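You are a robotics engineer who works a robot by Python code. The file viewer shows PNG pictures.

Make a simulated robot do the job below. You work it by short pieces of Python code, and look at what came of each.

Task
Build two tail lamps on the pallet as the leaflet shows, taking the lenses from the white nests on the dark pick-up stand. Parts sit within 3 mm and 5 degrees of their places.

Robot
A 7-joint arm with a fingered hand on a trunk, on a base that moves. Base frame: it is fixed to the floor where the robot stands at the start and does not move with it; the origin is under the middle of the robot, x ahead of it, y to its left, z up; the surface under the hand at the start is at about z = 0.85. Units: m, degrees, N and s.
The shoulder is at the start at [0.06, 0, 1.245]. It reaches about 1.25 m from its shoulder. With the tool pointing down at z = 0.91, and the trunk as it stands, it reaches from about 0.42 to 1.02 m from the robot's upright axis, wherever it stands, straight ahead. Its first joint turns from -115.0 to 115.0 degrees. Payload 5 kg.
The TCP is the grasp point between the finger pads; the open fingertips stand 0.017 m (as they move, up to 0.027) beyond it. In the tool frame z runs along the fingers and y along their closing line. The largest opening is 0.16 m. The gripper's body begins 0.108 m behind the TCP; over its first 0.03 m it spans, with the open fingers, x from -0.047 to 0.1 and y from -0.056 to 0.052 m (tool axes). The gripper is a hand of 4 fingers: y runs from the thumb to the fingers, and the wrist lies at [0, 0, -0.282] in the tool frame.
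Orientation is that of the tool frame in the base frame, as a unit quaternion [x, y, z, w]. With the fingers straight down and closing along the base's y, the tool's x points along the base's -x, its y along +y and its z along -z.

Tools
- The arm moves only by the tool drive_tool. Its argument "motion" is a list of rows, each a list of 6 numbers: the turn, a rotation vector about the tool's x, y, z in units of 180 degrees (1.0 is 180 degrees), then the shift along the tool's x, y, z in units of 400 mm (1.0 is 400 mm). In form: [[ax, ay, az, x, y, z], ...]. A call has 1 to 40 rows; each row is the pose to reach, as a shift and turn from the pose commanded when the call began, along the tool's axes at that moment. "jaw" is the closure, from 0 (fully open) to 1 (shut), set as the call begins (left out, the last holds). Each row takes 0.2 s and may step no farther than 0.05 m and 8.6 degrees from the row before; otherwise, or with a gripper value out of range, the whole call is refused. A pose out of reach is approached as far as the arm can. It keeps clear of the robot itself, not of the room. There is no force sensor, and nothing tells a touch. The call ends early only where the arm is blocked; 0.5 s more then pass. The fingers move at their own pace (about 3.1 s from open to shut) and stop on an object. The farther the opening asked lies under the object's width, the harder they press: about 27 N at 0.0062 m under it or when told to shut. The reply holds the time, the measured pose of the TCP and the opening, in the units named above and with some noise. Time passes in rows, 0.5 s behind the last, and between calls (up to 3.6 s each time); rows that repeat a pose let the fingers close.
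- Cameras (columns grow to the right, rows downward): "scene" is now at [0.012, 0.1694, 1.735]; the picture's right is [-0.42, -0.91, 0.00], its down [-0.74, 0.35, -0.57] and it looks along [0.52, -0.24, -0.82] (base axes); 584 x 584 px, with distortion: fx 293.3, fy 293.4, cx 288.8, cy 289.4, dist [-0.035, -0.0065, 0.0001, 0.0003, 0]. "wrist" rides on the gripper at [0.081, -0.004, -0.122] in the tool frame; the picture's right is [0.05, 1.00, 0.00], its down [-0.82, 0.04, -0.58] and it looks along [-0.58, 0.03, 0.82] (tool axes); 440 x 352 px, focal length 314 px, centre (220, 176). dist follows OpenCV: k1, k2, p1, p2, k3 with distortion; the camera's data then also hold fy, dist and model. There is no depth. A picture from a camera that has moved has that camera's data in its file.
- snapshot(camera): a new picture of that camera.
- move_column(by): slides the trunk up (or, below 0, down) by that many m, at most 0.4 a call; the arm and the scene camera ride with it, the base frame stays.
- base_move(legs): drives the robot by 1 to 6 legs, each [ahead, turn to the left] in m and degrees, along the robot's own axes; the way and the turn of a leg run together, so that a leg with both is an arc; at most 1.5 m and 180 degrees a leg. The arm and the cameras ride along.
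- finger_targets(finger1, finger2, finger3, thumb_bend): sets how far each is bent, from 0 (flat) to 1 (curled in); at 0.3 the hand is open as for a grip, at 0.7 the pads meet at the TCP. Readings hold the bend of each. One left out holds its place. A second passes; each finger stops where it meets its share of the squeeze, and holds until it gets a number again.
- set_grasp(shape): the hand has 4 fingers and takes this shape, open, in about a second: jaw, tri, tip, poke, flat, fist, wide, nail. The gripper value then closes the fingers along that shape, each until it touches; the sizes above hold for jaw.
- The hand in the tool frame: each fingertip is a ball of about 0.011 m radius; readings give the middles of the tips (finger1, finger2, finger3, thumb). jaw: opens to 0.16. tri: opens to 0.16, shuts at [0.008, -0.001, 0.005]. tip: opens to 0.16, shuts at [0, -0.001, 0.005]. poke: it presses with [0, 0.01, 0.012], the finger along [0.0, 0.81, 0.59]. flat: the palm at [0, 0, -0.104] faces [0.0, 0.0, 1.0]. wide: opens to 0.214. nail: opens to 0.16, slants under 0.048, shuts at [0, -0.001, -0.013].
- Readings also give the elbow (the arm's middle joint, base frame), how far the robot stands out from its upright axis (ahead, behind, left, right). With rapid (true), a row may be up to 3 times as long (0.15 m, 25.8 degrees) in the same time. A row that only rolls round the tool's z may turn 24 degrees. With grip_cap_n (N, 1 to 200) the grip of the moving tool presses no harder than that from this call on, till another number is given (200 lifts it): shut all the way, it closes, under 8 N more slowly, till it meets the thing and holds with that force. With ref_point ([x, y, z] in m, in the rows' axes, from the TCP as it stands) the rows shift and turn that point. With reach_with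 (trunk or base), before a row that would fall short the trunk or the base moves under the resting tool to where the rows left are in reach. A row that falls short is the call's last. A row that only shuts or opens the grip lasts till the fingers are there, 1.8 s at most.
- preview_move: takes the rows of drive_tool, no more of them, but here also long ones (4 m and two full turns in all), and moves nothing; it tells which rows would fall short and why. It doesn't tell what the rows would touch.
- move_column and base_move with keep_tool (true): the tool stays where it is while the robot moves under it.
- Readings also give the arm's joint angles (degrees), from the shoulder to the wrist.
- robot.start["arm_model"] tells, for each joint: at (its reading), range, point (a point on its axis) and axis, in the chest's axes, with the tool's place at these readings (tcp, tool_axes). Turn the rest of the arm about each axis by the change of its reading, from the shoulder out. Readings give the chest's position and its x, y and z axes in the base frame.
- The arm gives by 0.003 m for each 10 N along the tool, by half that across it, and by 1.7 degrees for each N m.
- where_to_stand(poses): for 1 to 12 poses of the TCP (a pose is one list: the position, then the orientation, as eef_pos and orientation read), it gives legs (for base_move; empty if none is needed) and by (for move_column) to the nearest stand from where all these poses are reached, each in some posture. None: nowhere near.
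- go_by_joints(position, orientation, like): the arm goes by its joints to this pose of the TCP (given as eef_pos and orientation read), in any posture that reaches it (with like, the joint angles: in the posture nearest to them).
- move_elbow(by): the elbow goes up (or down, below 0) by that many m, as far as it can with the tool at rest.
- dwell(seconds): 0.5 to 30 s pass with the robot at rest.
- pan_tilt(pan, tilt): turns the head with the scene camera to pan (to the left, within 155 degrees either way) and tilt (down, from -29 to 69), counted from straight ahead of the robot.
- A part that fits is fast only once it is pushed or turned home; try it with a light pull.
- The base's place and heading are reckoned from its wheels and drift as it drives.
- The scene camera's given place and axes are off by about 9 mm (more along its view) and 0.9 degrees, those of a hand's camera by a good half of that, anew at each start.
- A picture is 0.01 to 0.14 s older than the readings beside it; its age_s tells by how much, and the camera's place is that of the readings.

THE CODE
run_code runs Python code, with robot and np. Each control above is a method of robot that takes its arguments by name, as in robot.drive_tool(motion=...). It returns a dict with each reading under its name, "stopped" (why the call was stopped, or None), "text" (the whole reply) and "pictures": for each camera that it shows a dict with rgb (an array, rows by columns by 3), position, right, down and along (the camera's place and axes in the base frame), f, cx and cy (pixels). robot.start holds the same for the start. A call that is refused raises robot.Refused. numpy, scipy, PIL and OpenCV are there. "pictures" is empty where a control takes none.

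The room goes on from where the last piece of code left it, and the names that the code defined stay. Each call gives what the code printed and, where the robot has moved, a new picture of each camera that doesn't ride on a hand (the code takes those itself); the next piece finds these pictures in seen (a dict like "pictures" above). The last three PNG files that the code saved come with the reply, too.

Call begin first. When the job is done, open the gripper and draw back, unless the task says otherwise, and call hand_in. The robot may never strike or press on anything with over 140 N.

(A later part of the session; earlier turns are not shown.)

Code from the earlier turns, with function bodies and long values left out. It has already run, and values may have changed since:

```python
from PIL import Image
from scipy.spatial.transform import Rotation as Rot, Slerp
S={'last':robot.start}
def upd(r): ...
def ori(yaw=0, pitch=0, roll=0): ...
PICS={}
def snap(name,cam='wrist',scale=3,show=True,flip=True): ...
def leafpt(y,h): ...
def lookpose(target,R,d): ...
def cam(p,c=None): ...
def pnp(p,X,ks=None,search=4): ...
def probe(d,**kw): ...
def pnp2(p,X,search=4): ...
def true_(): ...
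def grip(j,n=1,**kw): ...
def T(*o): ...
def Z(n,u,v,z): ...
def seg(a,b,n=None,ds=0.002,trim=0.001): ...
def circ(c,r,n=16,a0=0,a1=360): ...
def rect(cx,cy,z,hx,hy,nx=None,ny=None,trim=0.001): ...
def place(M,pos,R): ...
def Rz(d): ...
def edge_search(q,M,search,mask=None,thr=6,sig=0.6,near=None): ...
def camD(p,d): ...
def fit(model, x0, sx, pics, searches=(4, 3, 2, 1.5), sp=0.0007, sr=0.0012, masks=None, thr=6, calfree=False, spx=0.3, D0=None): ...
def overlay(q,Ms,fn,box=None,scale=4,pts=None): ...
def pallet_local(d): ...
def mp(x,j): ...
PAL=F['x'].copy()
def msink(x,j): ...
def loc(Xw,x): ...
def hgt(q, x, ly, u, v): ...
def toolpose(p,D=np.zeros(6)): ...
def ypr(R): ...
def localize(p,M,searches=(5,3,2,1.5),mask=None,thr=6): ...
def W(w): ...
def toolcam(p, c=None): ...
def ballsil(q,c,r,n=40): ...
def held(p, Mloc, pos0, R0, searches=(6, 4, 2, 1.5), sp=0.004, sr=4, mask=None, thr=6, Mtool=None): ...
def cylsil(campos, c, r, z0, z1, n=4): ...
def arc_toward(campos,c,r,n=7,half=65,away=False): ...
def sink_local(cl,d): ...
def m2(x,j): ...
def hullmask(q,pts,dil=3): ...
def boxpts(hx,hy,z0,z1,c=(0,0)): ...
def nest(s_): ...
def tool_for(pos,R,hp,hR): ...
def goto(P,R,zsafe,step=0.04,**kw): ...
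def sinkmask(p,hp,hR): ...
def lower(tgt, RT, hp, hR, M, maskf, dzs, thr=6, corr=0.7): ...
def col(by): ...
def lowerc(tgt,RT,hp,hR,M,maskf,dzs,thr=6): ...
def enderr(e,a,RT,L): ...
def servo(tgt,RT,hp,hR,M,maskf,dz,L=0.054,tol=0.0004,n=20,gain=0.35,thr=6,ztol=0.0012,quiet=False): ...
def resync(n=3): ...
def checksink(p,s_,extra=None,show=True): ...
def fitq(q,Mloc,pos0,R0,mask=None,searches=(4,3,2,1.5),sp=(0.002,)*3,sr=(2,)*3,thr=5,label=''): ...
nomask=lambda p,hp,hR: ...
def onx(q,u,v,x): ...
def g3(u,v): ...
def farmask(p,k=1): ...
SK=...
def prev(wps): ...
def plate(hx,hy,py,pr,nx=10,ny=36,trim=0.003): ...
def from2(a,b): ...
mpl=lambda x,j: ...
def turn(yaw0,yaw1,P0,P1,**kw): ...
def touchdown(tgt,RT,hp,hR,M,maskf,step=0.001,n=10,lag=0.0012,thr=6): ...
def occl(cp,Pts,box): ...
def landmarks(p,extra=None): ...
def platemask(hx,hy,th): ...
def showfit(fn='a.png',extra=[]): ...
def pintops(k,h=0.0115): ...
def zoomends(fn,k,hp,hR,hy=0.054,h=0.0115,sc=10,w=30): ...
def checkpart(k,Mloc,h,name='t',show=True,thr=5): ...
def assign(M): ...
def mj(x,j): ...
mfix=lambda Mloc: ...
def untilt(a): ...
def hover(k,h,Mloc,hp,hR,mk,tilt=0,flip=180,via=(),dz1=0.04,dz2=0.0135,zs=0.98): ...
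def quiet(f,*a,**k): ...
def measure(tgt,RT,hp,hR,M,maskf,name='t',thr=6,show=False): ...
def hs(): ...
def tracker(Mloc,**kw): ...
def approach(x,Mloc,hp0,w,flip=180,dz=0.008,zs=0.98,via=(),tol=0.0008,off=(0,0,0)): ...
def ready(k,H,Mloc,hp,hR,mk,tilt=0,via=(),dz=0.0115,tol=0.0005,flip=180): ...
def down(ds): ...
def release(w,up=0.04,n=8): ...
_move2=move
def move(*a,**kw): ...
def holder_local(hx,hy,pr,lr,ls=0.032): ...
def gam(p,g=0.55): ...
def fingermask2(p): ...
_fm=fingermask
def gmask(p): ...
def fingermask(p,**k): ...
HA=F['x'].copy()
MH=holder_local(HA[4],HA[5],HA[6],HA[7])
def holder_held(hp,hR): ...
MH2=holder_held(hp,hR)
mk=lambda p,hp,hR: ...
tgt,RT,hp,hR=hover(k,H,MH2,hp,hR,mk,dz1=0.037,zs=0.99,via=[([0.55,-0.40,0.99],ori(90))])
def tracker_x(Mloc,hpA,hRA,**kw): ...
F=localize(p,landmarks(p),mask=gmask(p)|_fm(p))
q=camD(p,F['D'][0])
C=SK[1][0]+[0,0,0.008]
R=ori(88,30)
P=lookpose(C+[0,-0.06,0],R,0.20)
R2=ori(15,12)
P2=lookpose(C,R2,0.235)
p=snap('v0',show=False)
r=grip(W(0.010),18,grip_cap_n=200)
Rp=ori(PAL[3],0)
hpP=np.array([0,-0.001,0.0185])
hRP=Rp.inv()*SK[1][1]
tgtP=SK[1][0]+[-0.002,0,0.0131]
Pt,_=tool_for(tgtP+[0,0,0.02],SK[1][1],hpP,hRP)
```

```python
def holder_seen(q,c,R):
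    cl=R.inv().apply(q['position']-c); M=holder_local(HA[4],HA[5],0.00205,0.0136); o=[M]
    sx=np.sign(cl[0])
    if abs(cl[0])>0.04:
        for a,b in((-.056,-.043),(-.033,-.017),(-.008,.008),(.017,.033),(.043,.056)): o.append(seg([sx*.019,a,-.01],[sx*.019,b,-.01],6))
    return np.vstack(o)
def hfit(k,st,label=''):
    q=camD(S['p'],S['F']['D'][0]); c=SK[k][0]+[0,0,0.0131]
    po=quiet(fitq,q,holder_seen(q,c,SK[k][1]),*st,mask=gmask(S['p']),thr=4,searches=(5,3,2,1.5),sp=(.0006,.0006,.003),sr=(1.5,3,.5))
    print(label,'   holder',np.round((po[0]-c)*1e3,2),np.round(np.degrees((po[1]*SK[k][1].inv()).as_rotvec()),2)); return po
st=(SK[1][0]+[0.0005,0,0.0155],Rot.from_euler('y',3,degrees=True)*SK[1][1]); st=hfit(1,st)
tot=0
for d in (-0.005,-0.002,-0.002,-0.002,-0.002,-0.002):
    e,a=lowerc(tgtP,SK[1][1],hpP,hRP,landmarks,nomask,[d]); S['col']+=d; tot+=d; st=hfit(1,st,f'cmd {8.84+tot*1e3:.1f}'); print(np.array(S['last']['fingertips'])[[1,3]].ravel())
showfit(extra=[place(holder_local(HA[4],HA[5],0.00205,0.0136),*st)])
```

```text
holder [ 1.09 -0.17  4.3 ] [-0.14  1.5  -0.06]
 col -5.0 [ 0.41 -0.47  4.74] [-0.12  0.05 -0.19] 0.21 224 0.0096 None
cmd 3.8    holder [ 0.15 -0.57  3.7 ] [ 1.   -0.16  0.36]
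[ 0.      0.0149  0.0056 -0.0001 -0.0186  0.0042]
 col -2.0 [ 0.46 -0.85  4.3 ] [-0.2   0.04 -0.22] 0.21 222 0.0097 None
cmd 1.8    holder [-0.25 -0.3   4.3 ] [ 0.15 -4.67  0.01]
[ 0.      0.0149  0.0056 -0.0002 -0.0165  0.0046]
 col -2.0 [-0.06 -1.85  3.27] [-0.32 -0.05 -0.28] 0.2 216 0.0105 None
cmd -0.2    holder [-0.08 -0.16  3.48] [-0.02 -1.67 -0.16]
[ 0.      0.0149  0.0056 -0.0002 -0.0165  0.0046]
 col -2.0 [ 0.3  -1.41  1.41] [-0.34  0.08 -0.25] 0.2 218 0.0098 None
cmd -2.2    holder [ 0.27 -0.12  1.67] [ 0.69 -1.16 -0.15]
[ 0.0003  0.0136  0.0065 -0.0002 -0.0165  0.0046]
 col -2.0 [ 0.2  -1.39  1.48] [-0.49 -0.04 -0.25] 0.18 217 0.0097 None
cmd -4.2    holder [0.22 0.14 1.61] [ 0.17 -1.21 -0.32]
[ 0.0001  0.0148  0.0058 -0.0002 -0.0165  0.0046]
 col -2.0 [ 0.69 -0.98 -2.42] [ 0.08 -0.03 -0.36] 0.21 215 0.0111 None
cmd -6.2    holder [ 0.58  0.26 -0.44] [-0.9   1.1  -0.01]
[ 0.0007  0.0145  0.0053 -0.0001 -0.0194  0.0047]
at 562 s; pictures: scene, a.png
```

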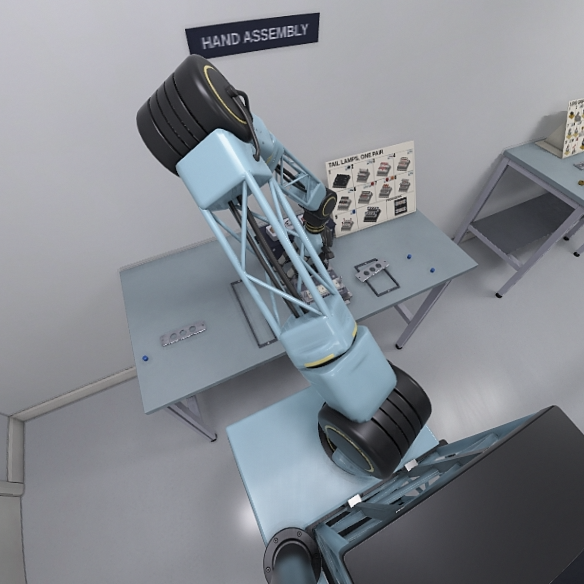

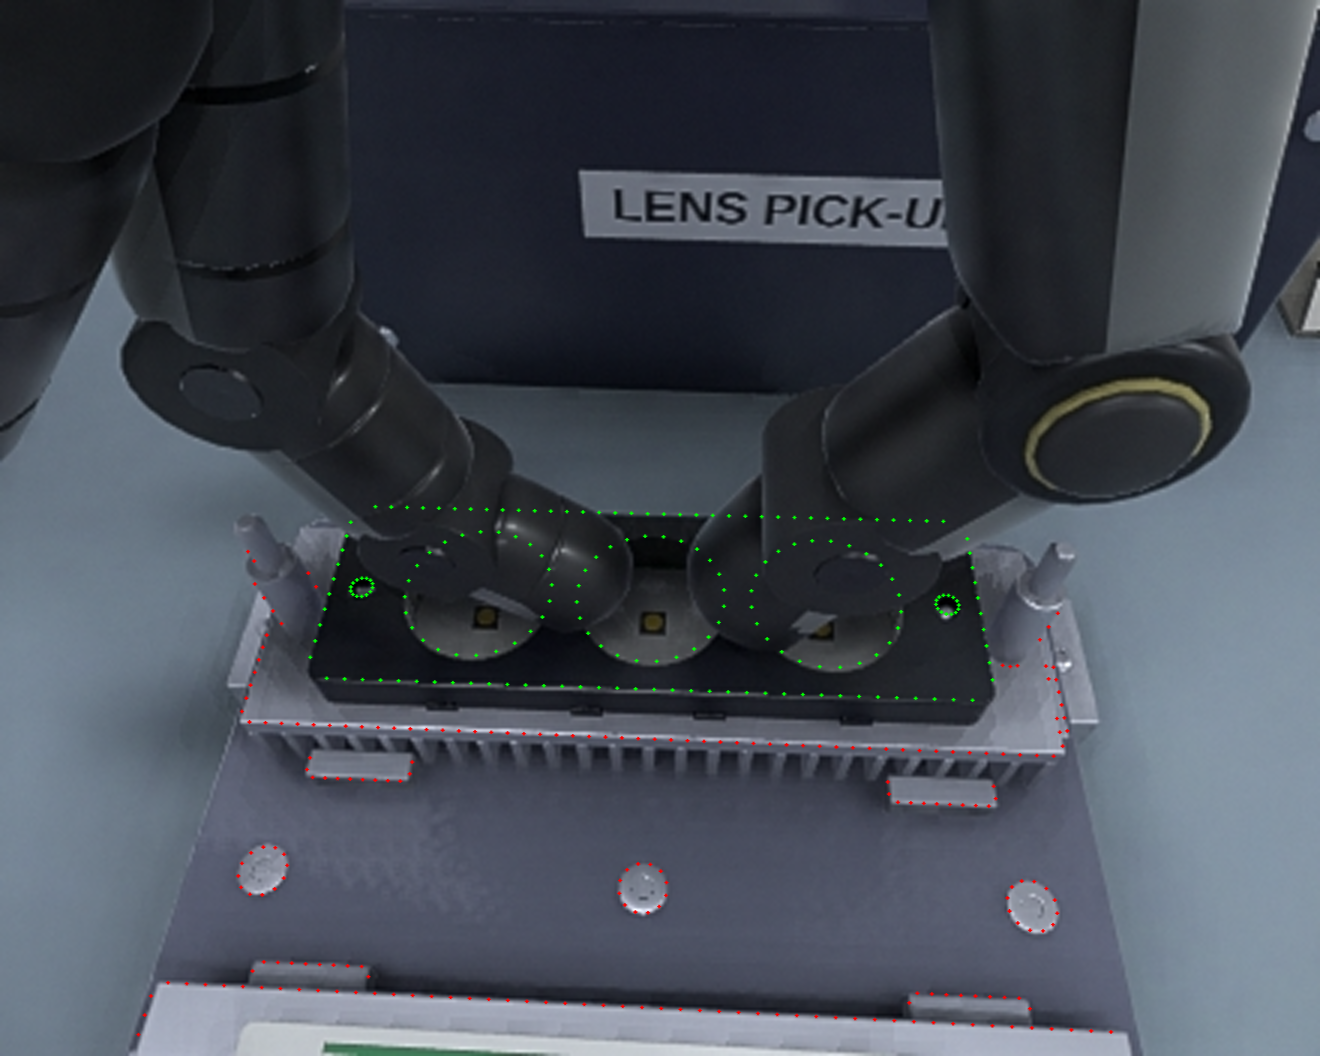

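```python
for d in (-0.002,):
    e,a=lowerc(tgtP,SK[1][1],hpP,hRP,landmarks,nomask,[d]); S['col']+=d; st=hfit(1,st)
col(-S['col']); S['col']=0
move(S['cmd'][0]+[-0.01,0,0.03],step=0.015); grip(0.3,8)
S['stack'][1]=0.0131
e,a,F=measure(tgtP,SK[1][1],hpP,hRP,landmarks,nomask); st=hfit(1,st)
move(P2,R2,hold=2); e,a,F=measure(tgtP,SK[1][1],hpP,hRP,landmarks,nomask); st=hfit(1,st)
Image.fromarray(gam(S['p'])['rgb'][::-1,::-1][110:250,95:345]).resize((1500,840),Image.BICUBIC).save('a.png')
```

```text
col -2.0 [ 0.5  -1.34 -3.1 ] [ 0.03 -0.04 -0.28] 0.24 219 0.0108 None
    holder [ 0.29  0.03 -0.26] [0.17 1.15 0.26]
t=565.5 pos=[0.5754, -0.1899, 0.981] yaw/pitch/roll=[-0.3, -0.1, 0.1] w=0.0101 stopped=None j=[-22.4, 45.0, -53.8, 120.9, -124.6, -43.9, 22.5] err mm [ 0.5 -0.7 -1.5]
    holder [-0.44  0.03  0.04] [0.1  0.05 0.38]
t=570.3 pos=[0.5228, -0.2115, 0.9748] yaw/pitch/roll=[15.3, 11.8, -0.3] w=0.1113 stopped=None j=[-7.0, 34.4, -41.8, 132.7, -107.8, -31.6, -19.8] err mm [ 2.1 -0.9 -1.5]
    holder [-0.7   0.14 -0.39] [-0.11  0.03  0.25]
at 570 s; pictures: scene, a.png
```

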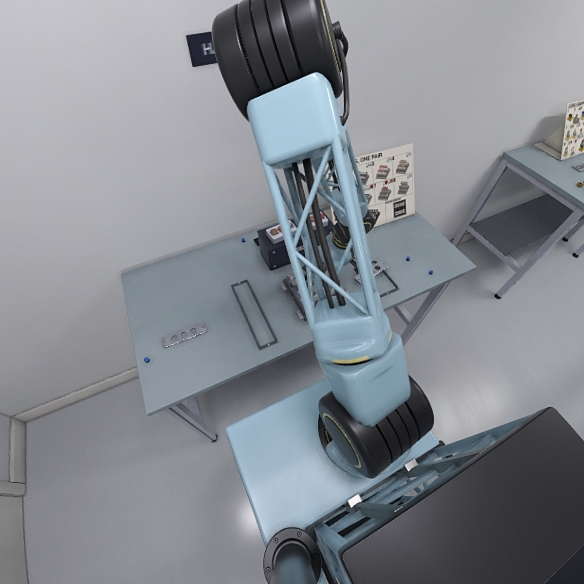

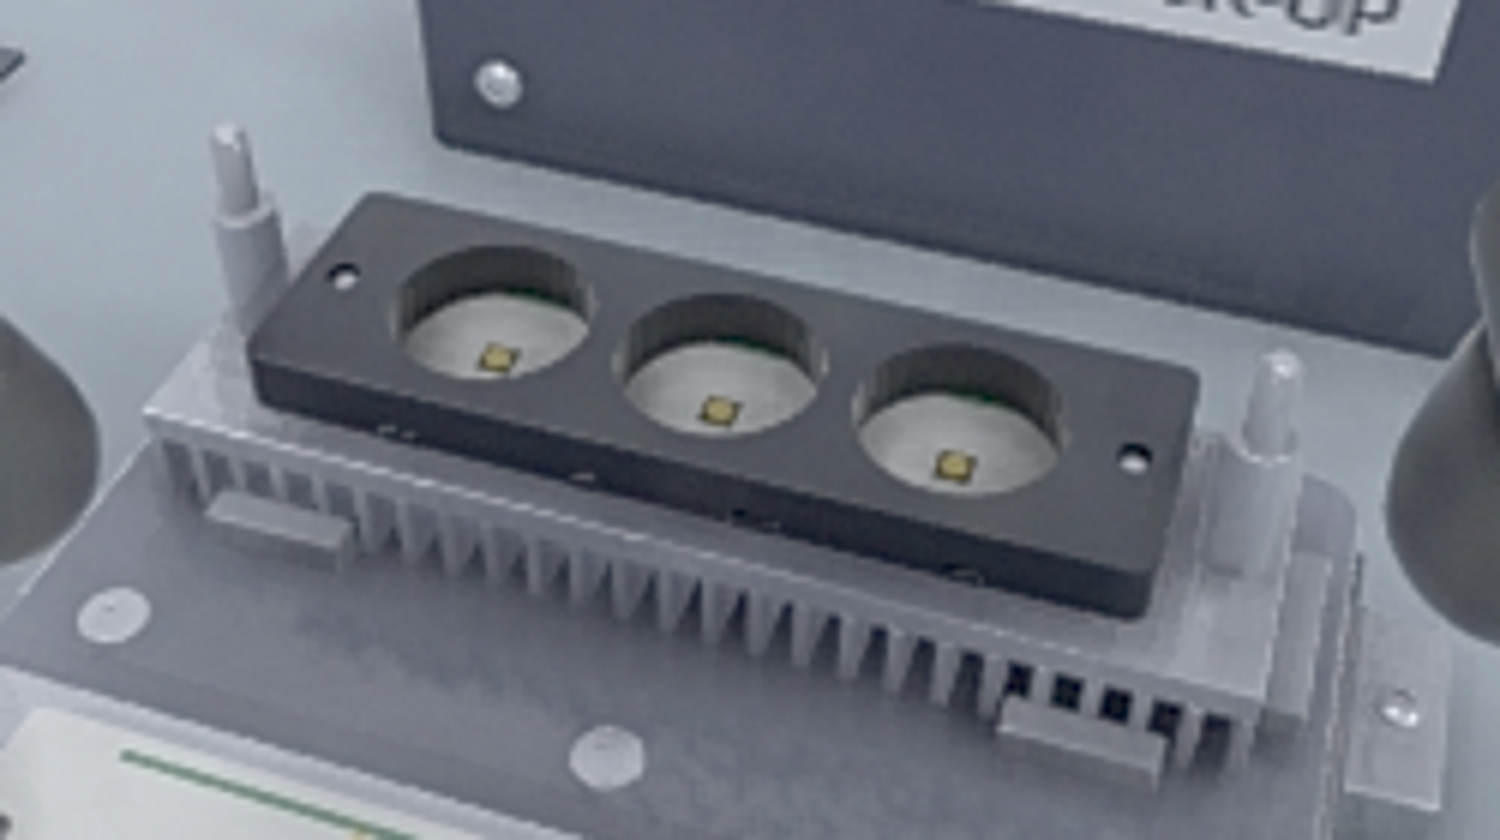

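```python
S['dark']=False
move([0.56,-0.12,1.04],ori(0,0),jaw=0.0)
move([0.80,-0.06,1.06],ori(-12,0),hold=3); snap('hb0')
move([0.86,-0.03,0.99],ori(-25,0),step=0.02,hold=3,jaw=W(0.12)); snap('hb1')
```

```text
t=571.7 pos=[0.5574, -0.1222, 1.0394] yaw/pitch/roll=[0.1, 0.1, -0.1] w=0.1601 stopped=None j=[-34.2, 36.5, -58.7, 125.6, -132.9, -43.9, 33.5] err mm [-2.6 -2.2 -0.6]
t=574.0 pos=[0.7998, -0.0601, 1.0599] yaw/pitch/roll=[-12.1, 0.2, 0.4] w=0.1601 stopped=None j=[-29.9, 54.4, -56.8, 88.7, -130.6, -64.4, 63.6] err mm [-0.2 -0.1 -0.1]
t=575.8 pos=[0.8575, -0.028, 0.9879] yaw/pitch/roll=[-24.8, -0.1, -0.4] w=0.1198 stopped=None j=[-27.8, 64.3, -54.9, 78.1, -126.1, -65.5, 80.9] err mm [-2.5  2.  -2.1]
at 576 s; pictures: scene, hb0.png, hb1.png
```

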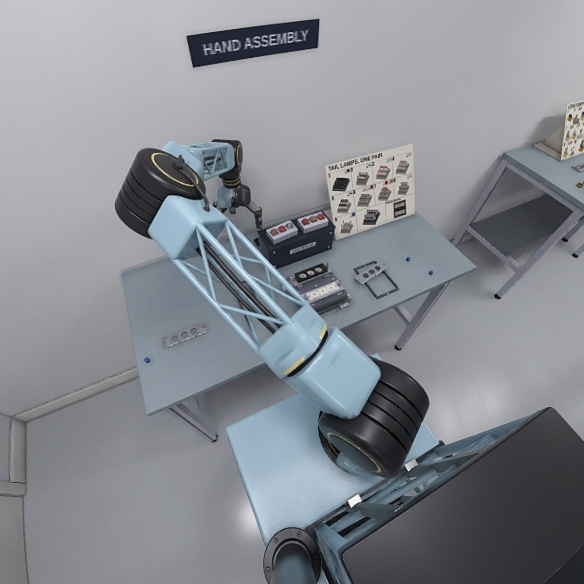

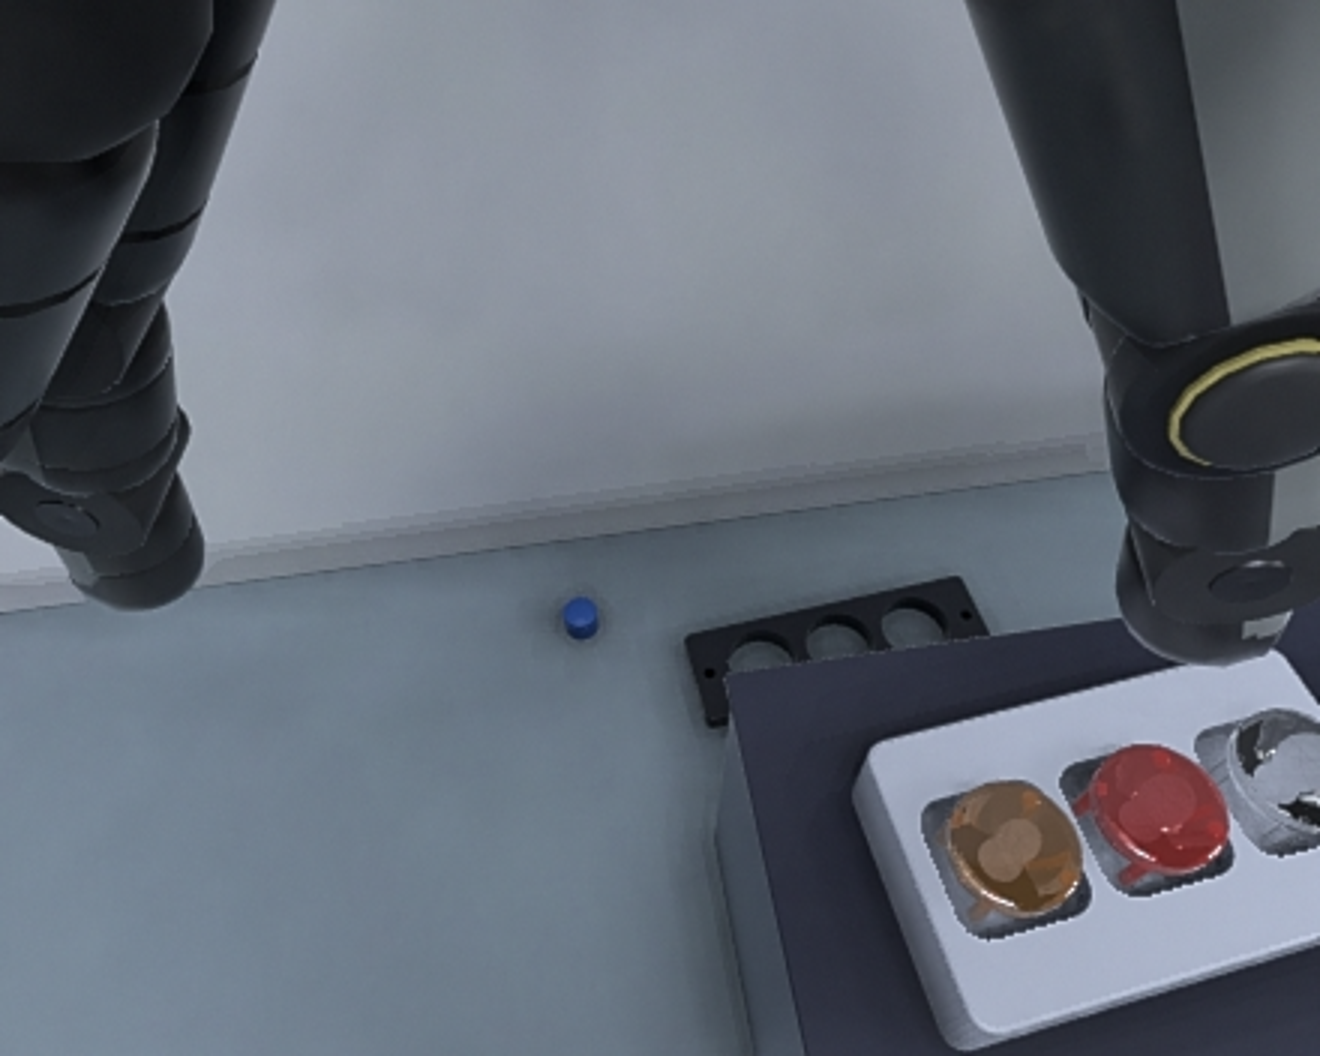

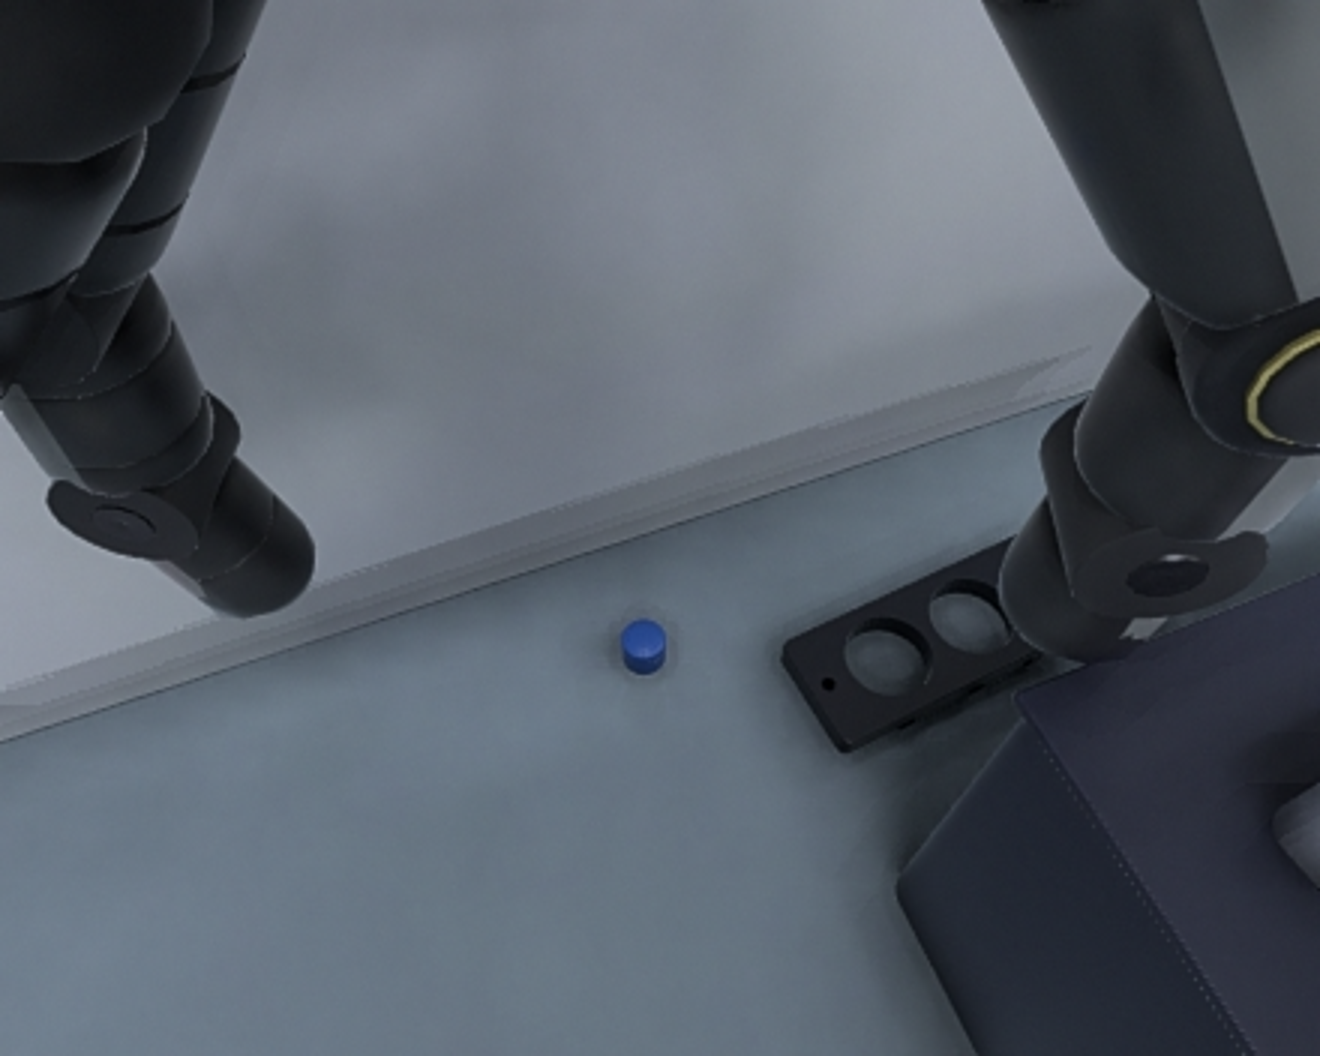

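```python
print('nest BL top',T(('hb0',872,750),('sv8',475,568)),'FL',T(('hb0',980,1030),('sv8',468,748)))
print('stand corner',T(('hb0',727,673),('hb1',1014,695),('sv8',436,502)))
a=Z('hb0',709,673,.86);b=Z('hb0',966,615,.86); print(a,b,Z('hb1',828,684,.86),Z('hb1',887,657,.86))
print('cap',T(('hb0',580,612),('hb1',643,639),('sv7',476,626)))
x0=from2(a,b); print(x0)
def standmask(p):
    q=cam(p); pts=boxpts(.057,.141,.85,.971,(0.762,-0.221)); pts=np.vstack([pts+(pts[i]-pts)*t for i in range(8) for t in np.linspace(0,1,30)])
    pts=pts[(pts-q['position'])@q['along']>0.03]; return hullmask(q,pts,4)
pp=[PICS[n] for n in('hb0','hb1','sv7')]
F=fit(mfix(MH),x0,[.003,.003,.0005,2],pp,masks=[standmask(pp[0]),standmask(pp[1])|gmask(pp[1]),standmask(pp[2])],thr=4); HB=F['x']; print(HB,F['rms'],F['n'])
bore=HB[:3]+Rz(HB[3]).apply([0,0.032,0]); print(bore)
```

```text
nest BL top (array([ 0.7826, -0.1053,  0.9971]), [[-0.1, -0.3], [-0.0, 0.2]]) FL (array([ 0.7267, -0.1103,  0.9948]), [[-0.1, -0.9], [-0.1, 0.5]])
stand corner (array([ 0.8179, -0.0813,  0.9701]), [[0.2, -1.5], [-0.3, 0.6], [-0.1, 0.8]])
[ 0.8733 -0.0912  0.86  ] [ 0.8825 -0.1991  0.86  ] [ 0.8723 -0.0914  0.86  ] [ 0.8737 -0.1125  0.86  ]
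cap (array([ 0.9065, -0.0443,  0.8631]), [[-0.0, -0.2], [0.2, 0.5], [-0.2, -0.1]])
[np.float64(0.8778999999999999), np.float64(-0.14515), np.float64(0.86), np.float64(4.873487759198178)]
[ 0.8777512  -0.14549241  0.85952088  4.74471979] 0.10418514796601921 369
[ 0.87510428 -0.11360207  0.85952088]
at 576 s; pictures: none, as the robot has not moved
```

```python
Rk=ori(-10,0)
move([0.865,-0.03,0.99],Rk,verbose=False); r=grip(W(0.018),14); print(r['width'],r['fingertips'])
th=np.array(r['fingertips'][3]); Pk=np.r_[(bore-Rk.apply(th))[:2],0.871]; print(Pk)
move(Pk+[0,0.03,0.06],Rk,step=0.015); move(Pk+[0,0,0.03],Rk,step=0.008,hold=1)
p=snap('t'); S['dark']=True
MB=place(MH,HB[:3],Rz(HB[3])); smk=lambda p,hp,hR: standmask(p)
hpk=np.array([th[0],th[1],0.0115]); hRk=Rk.inv()*Rz(HB[3])
e,a,F=measure(bore,Rz(HB[3]),hpk,hRk,MB,smk,thr=4); print(e*1e3,F['n'],F['rms']); showfit()
```

```text
0.0175 [[0.0299, 0.1255, -0.0156], [0.0004, 0.0196, 0.0058], [-0.0305, 0.1233, -0.0134], [0.0007, -0.0223, 0.0036]]
[ 0.879666   -0.09176241  0.871     ]
t=583.1 pos=[0.8809, -0.0605, 0.9322] yaw/pitch/roll=[-10.2, -0.1, -0.0] w=0.0177 stopped=None j=[-22.0, 68.7, -50.9, 72.8, -125.7, -63.0, 65.8] err mm [1.2 1.3 1.2]
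t=584.6 pos=[0.8805, -0.0925, 0.901] yaw/pitch/roll=[-10.2, -0.0, 0.0] w=0.0177 stopped=None j=[-19.3, 71.0, -50.0, 71.9, -124.4, -61.6, 63.5] err mm [ 0.8 -0.7  0. ]
[ 0.89019259 -0.88090252 31.02051578] 70 0.12549556813492957
at 585 s; pictures: scene, t.png, a.png
```

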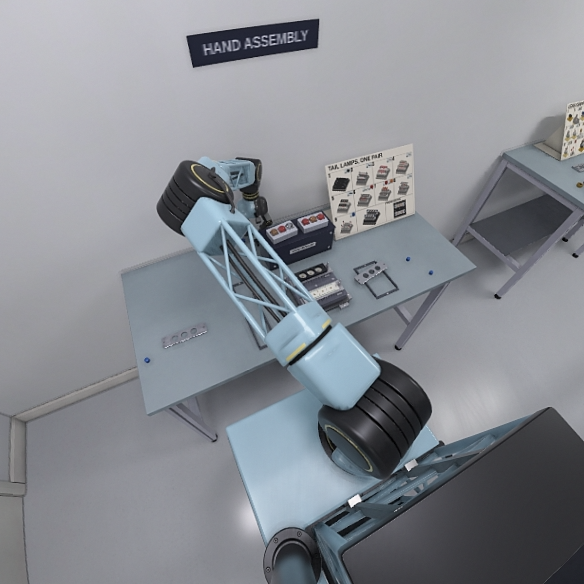

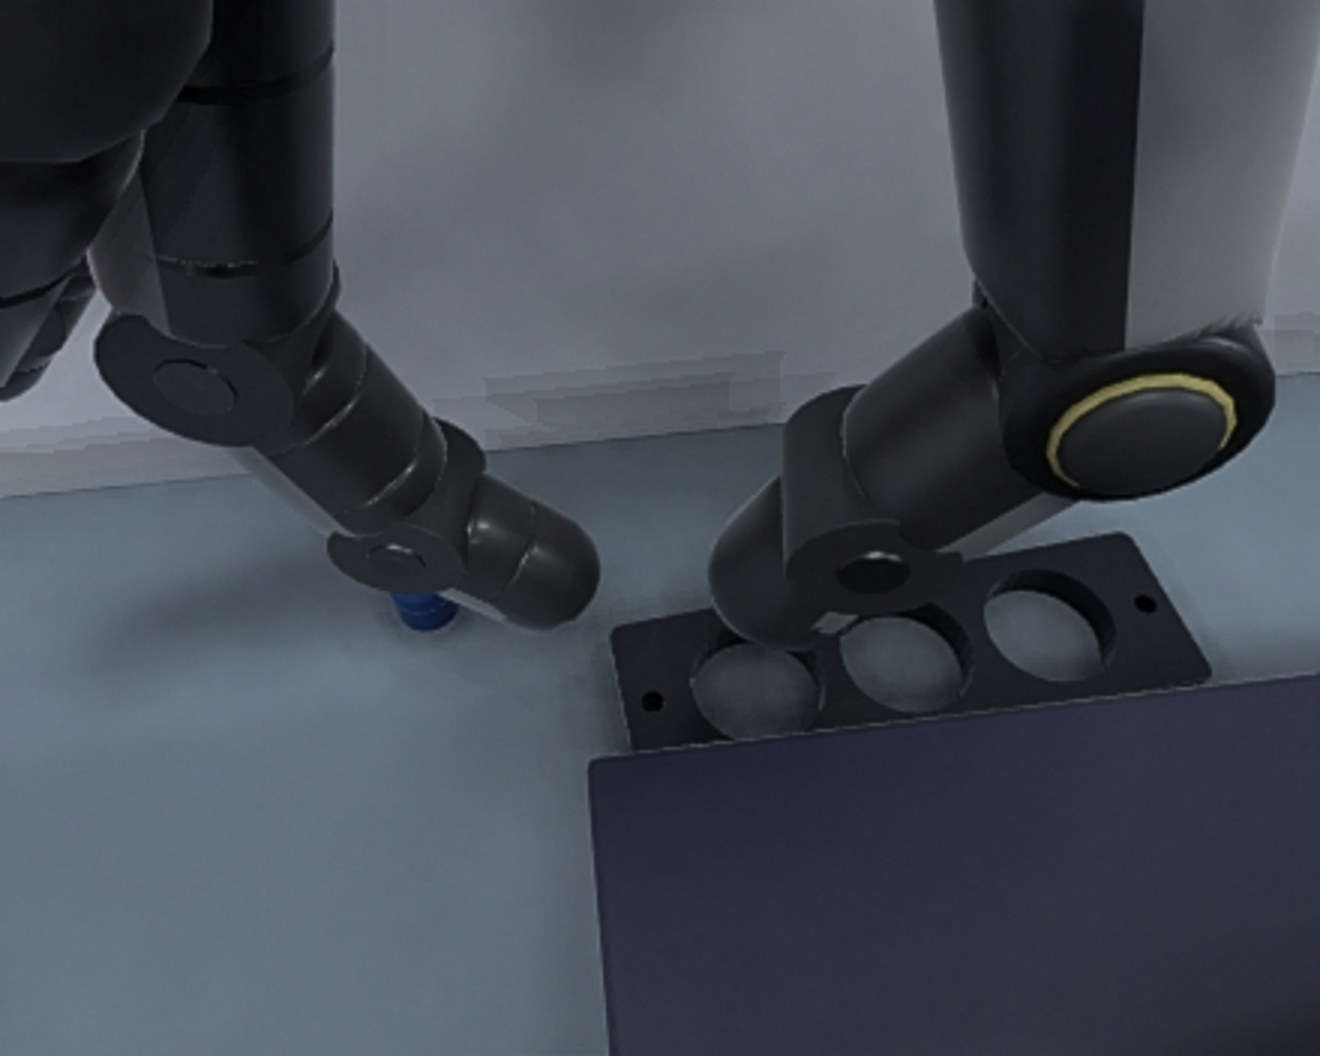

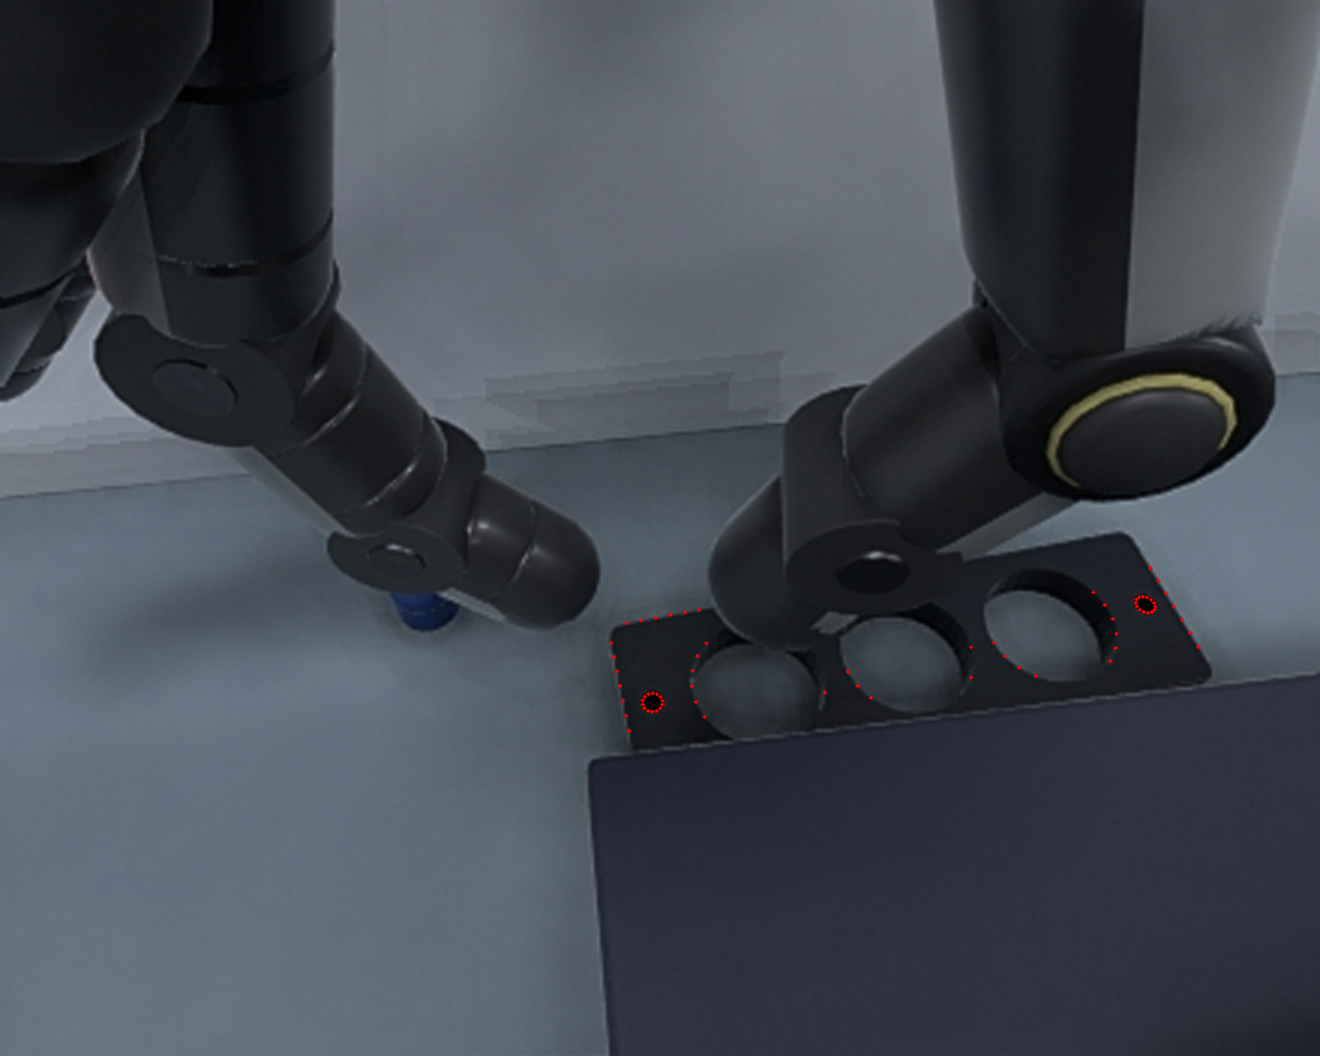

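```python
P0=S['cmd'][0]+[-0.0009,0.0009,0]
move(P0+[0,0,-0.02],step=0.005); move(P0+[0,0,-0.0305],step=0.003); snap('t')
move(S['cmd'][0]+[-0.014,0.022,0],step=0.003); snap('t2')
```

```text
t=586.0 pos=[0.8813, -0.0908, 0.8819] yaw/pitch/roll=[-10.2, -0.0, 0.0] w=0.0177 stopped=None j=[-18.7, 72.1, -48.6, 71.6, -124.3, -60.0, 63.6] err mm [2.5 0.1 0.9]
t=587.1 pos=[0.8783, -0.0896, 0.8719] yaw/pitch/roll=[-10.2, 0.1, 0.0] w=0.0177 stopped=None j=[-18.7, 72.7, -48.3, 71.7, -123.9, -59.3, 63.3] err mm [-0.5  1.3  1.4]
t=589.2 pos=[0.8665, -0.0675, 0.872] yaw/pitch/roll=[-9.6, 0.1, 0.0] w=0.0177 stopped=None j=[-21.2, 71.5, -48.1, 75.3, -123.3, -57.8, 62.6] err mm [1.7 1.4 1.5]
at 589 s; pictures: scene, t.png, t2.png
```

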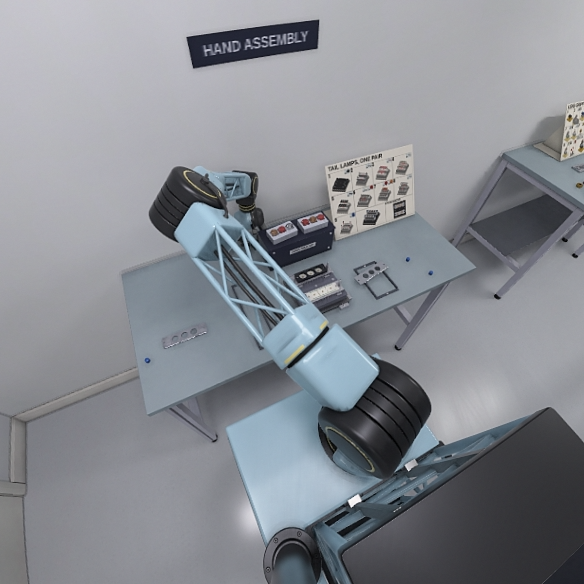

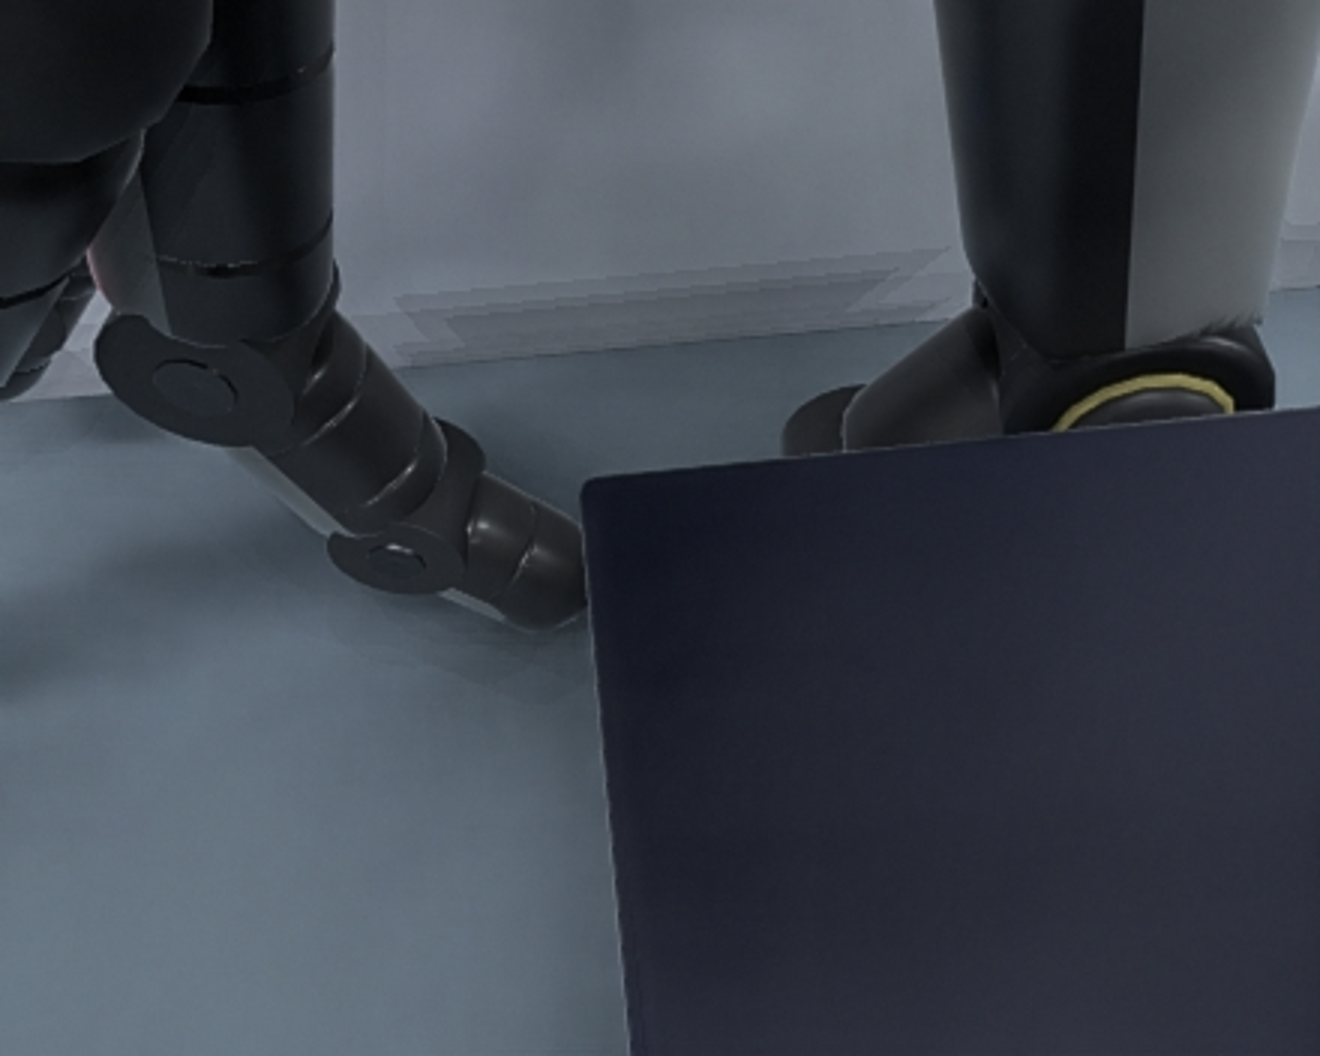

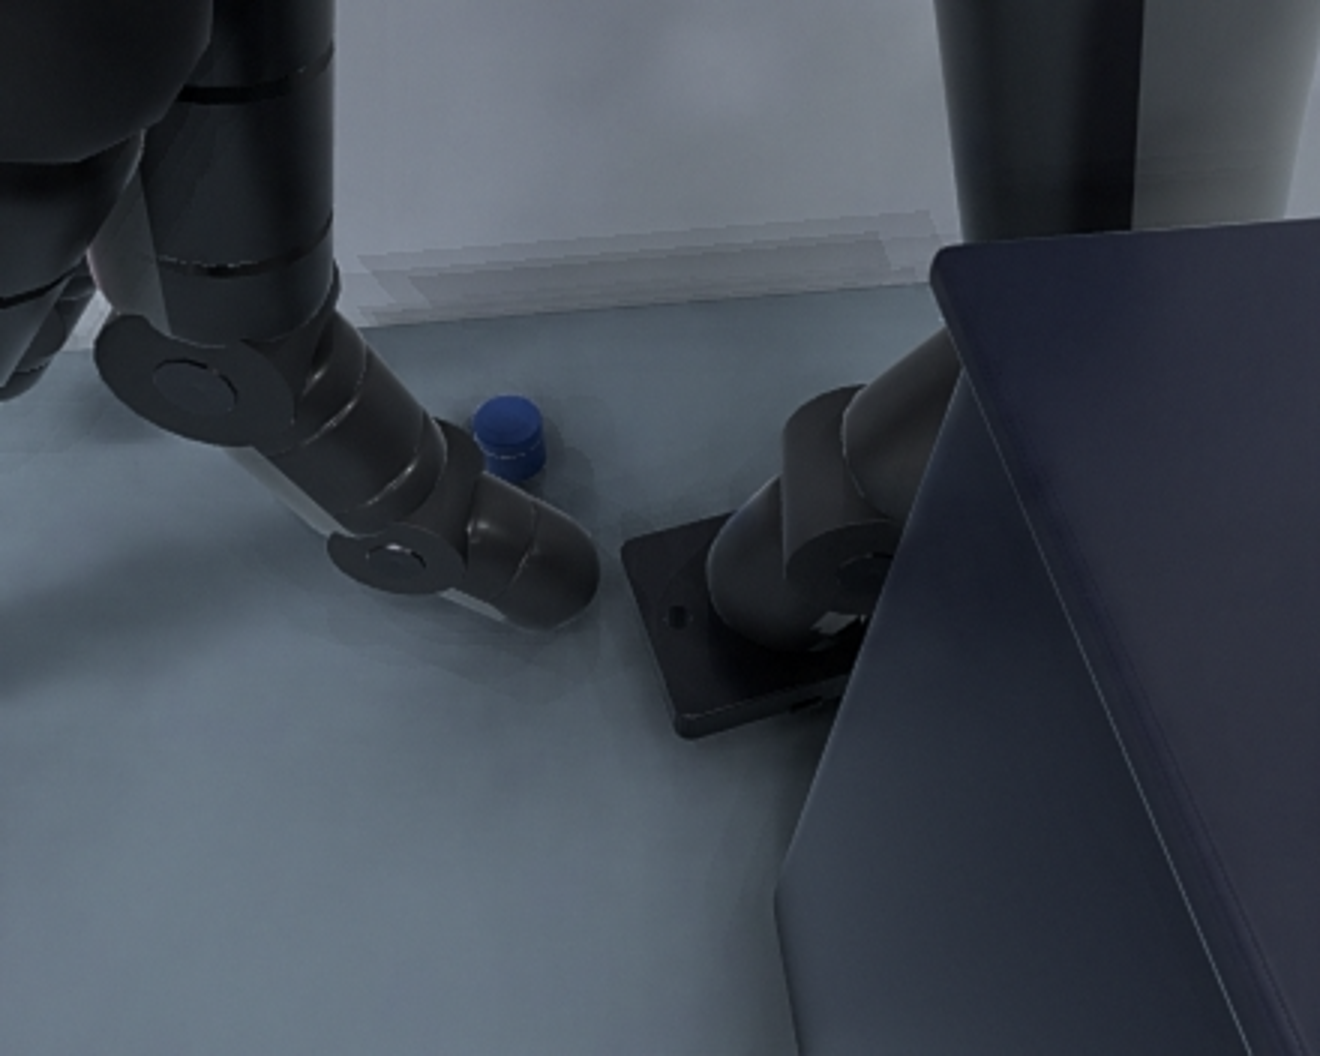

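```python
z=S['cmd'][0][2]
_move2(wps=[(np.array([0.857,-0.035,z]),Rk),(np.array([0.855,0.02,z]),Rk)],step=0.005); snap('t')
_move2(wps=[(np.array([0.845,0.06,z]),Rk),(np.array([0.825,0.11,z]),Rk),(np.array([0.822,0.19,z]),Rk)],step=0.006)
move(S['cmd'][0]+[0,-0.002,0.012],step=0.004); move([0.80,0.14,0.95],ori(0,0),step=0.02,jaw=W(0.12),hold=8); snap('t2')
```

```text
t=593.5 pos=[0.8563, 0.0195, 0.8717] yaw/pitch/roll=[-9.6, 0.1, 0.0] w=0.0168 stopped=None j=[-28.5, 70.9, -48.4, 78.0, -122.4, -56.9, 67.4] err mm [ 1.3 -0.5  1.2]
t=599.9 pos=[0.8212, 0.1902, 0.8714] yaw/pitch/roll=[-9.6, 0.1, 0.0] w=0.0168 stopped=None j=[-41.4, 69.4, -47.4, 80.2, -123.3, -55.6, 79.6] err mm [-0.8  0.2  0.9]
t=601.0 pos=[0.8226, 0.1871, 0.8837] yaw/pitch/roll=[-9.6, 0.1, 0.0] w=0.0168 stopped=None j=[-41.4, 68.5, -48.0, 80.7, -123.7, -56.2, 79.3] err mm [ 0.6 -0.9  1.2]
t=603.7 pos=[0.7989, 0.1392, 0.9489] yaw/pitch/roll=[0.2, 0.1, -0.0] w=0.1176 stopped=None j=[-41.2, 61.0, -49.5, 88.0, -127.1, -56.4, 65.4] err mm [-1.1 -0.8 -1.1]
at 604 s; pictures: scene, t.png, t2.png
```

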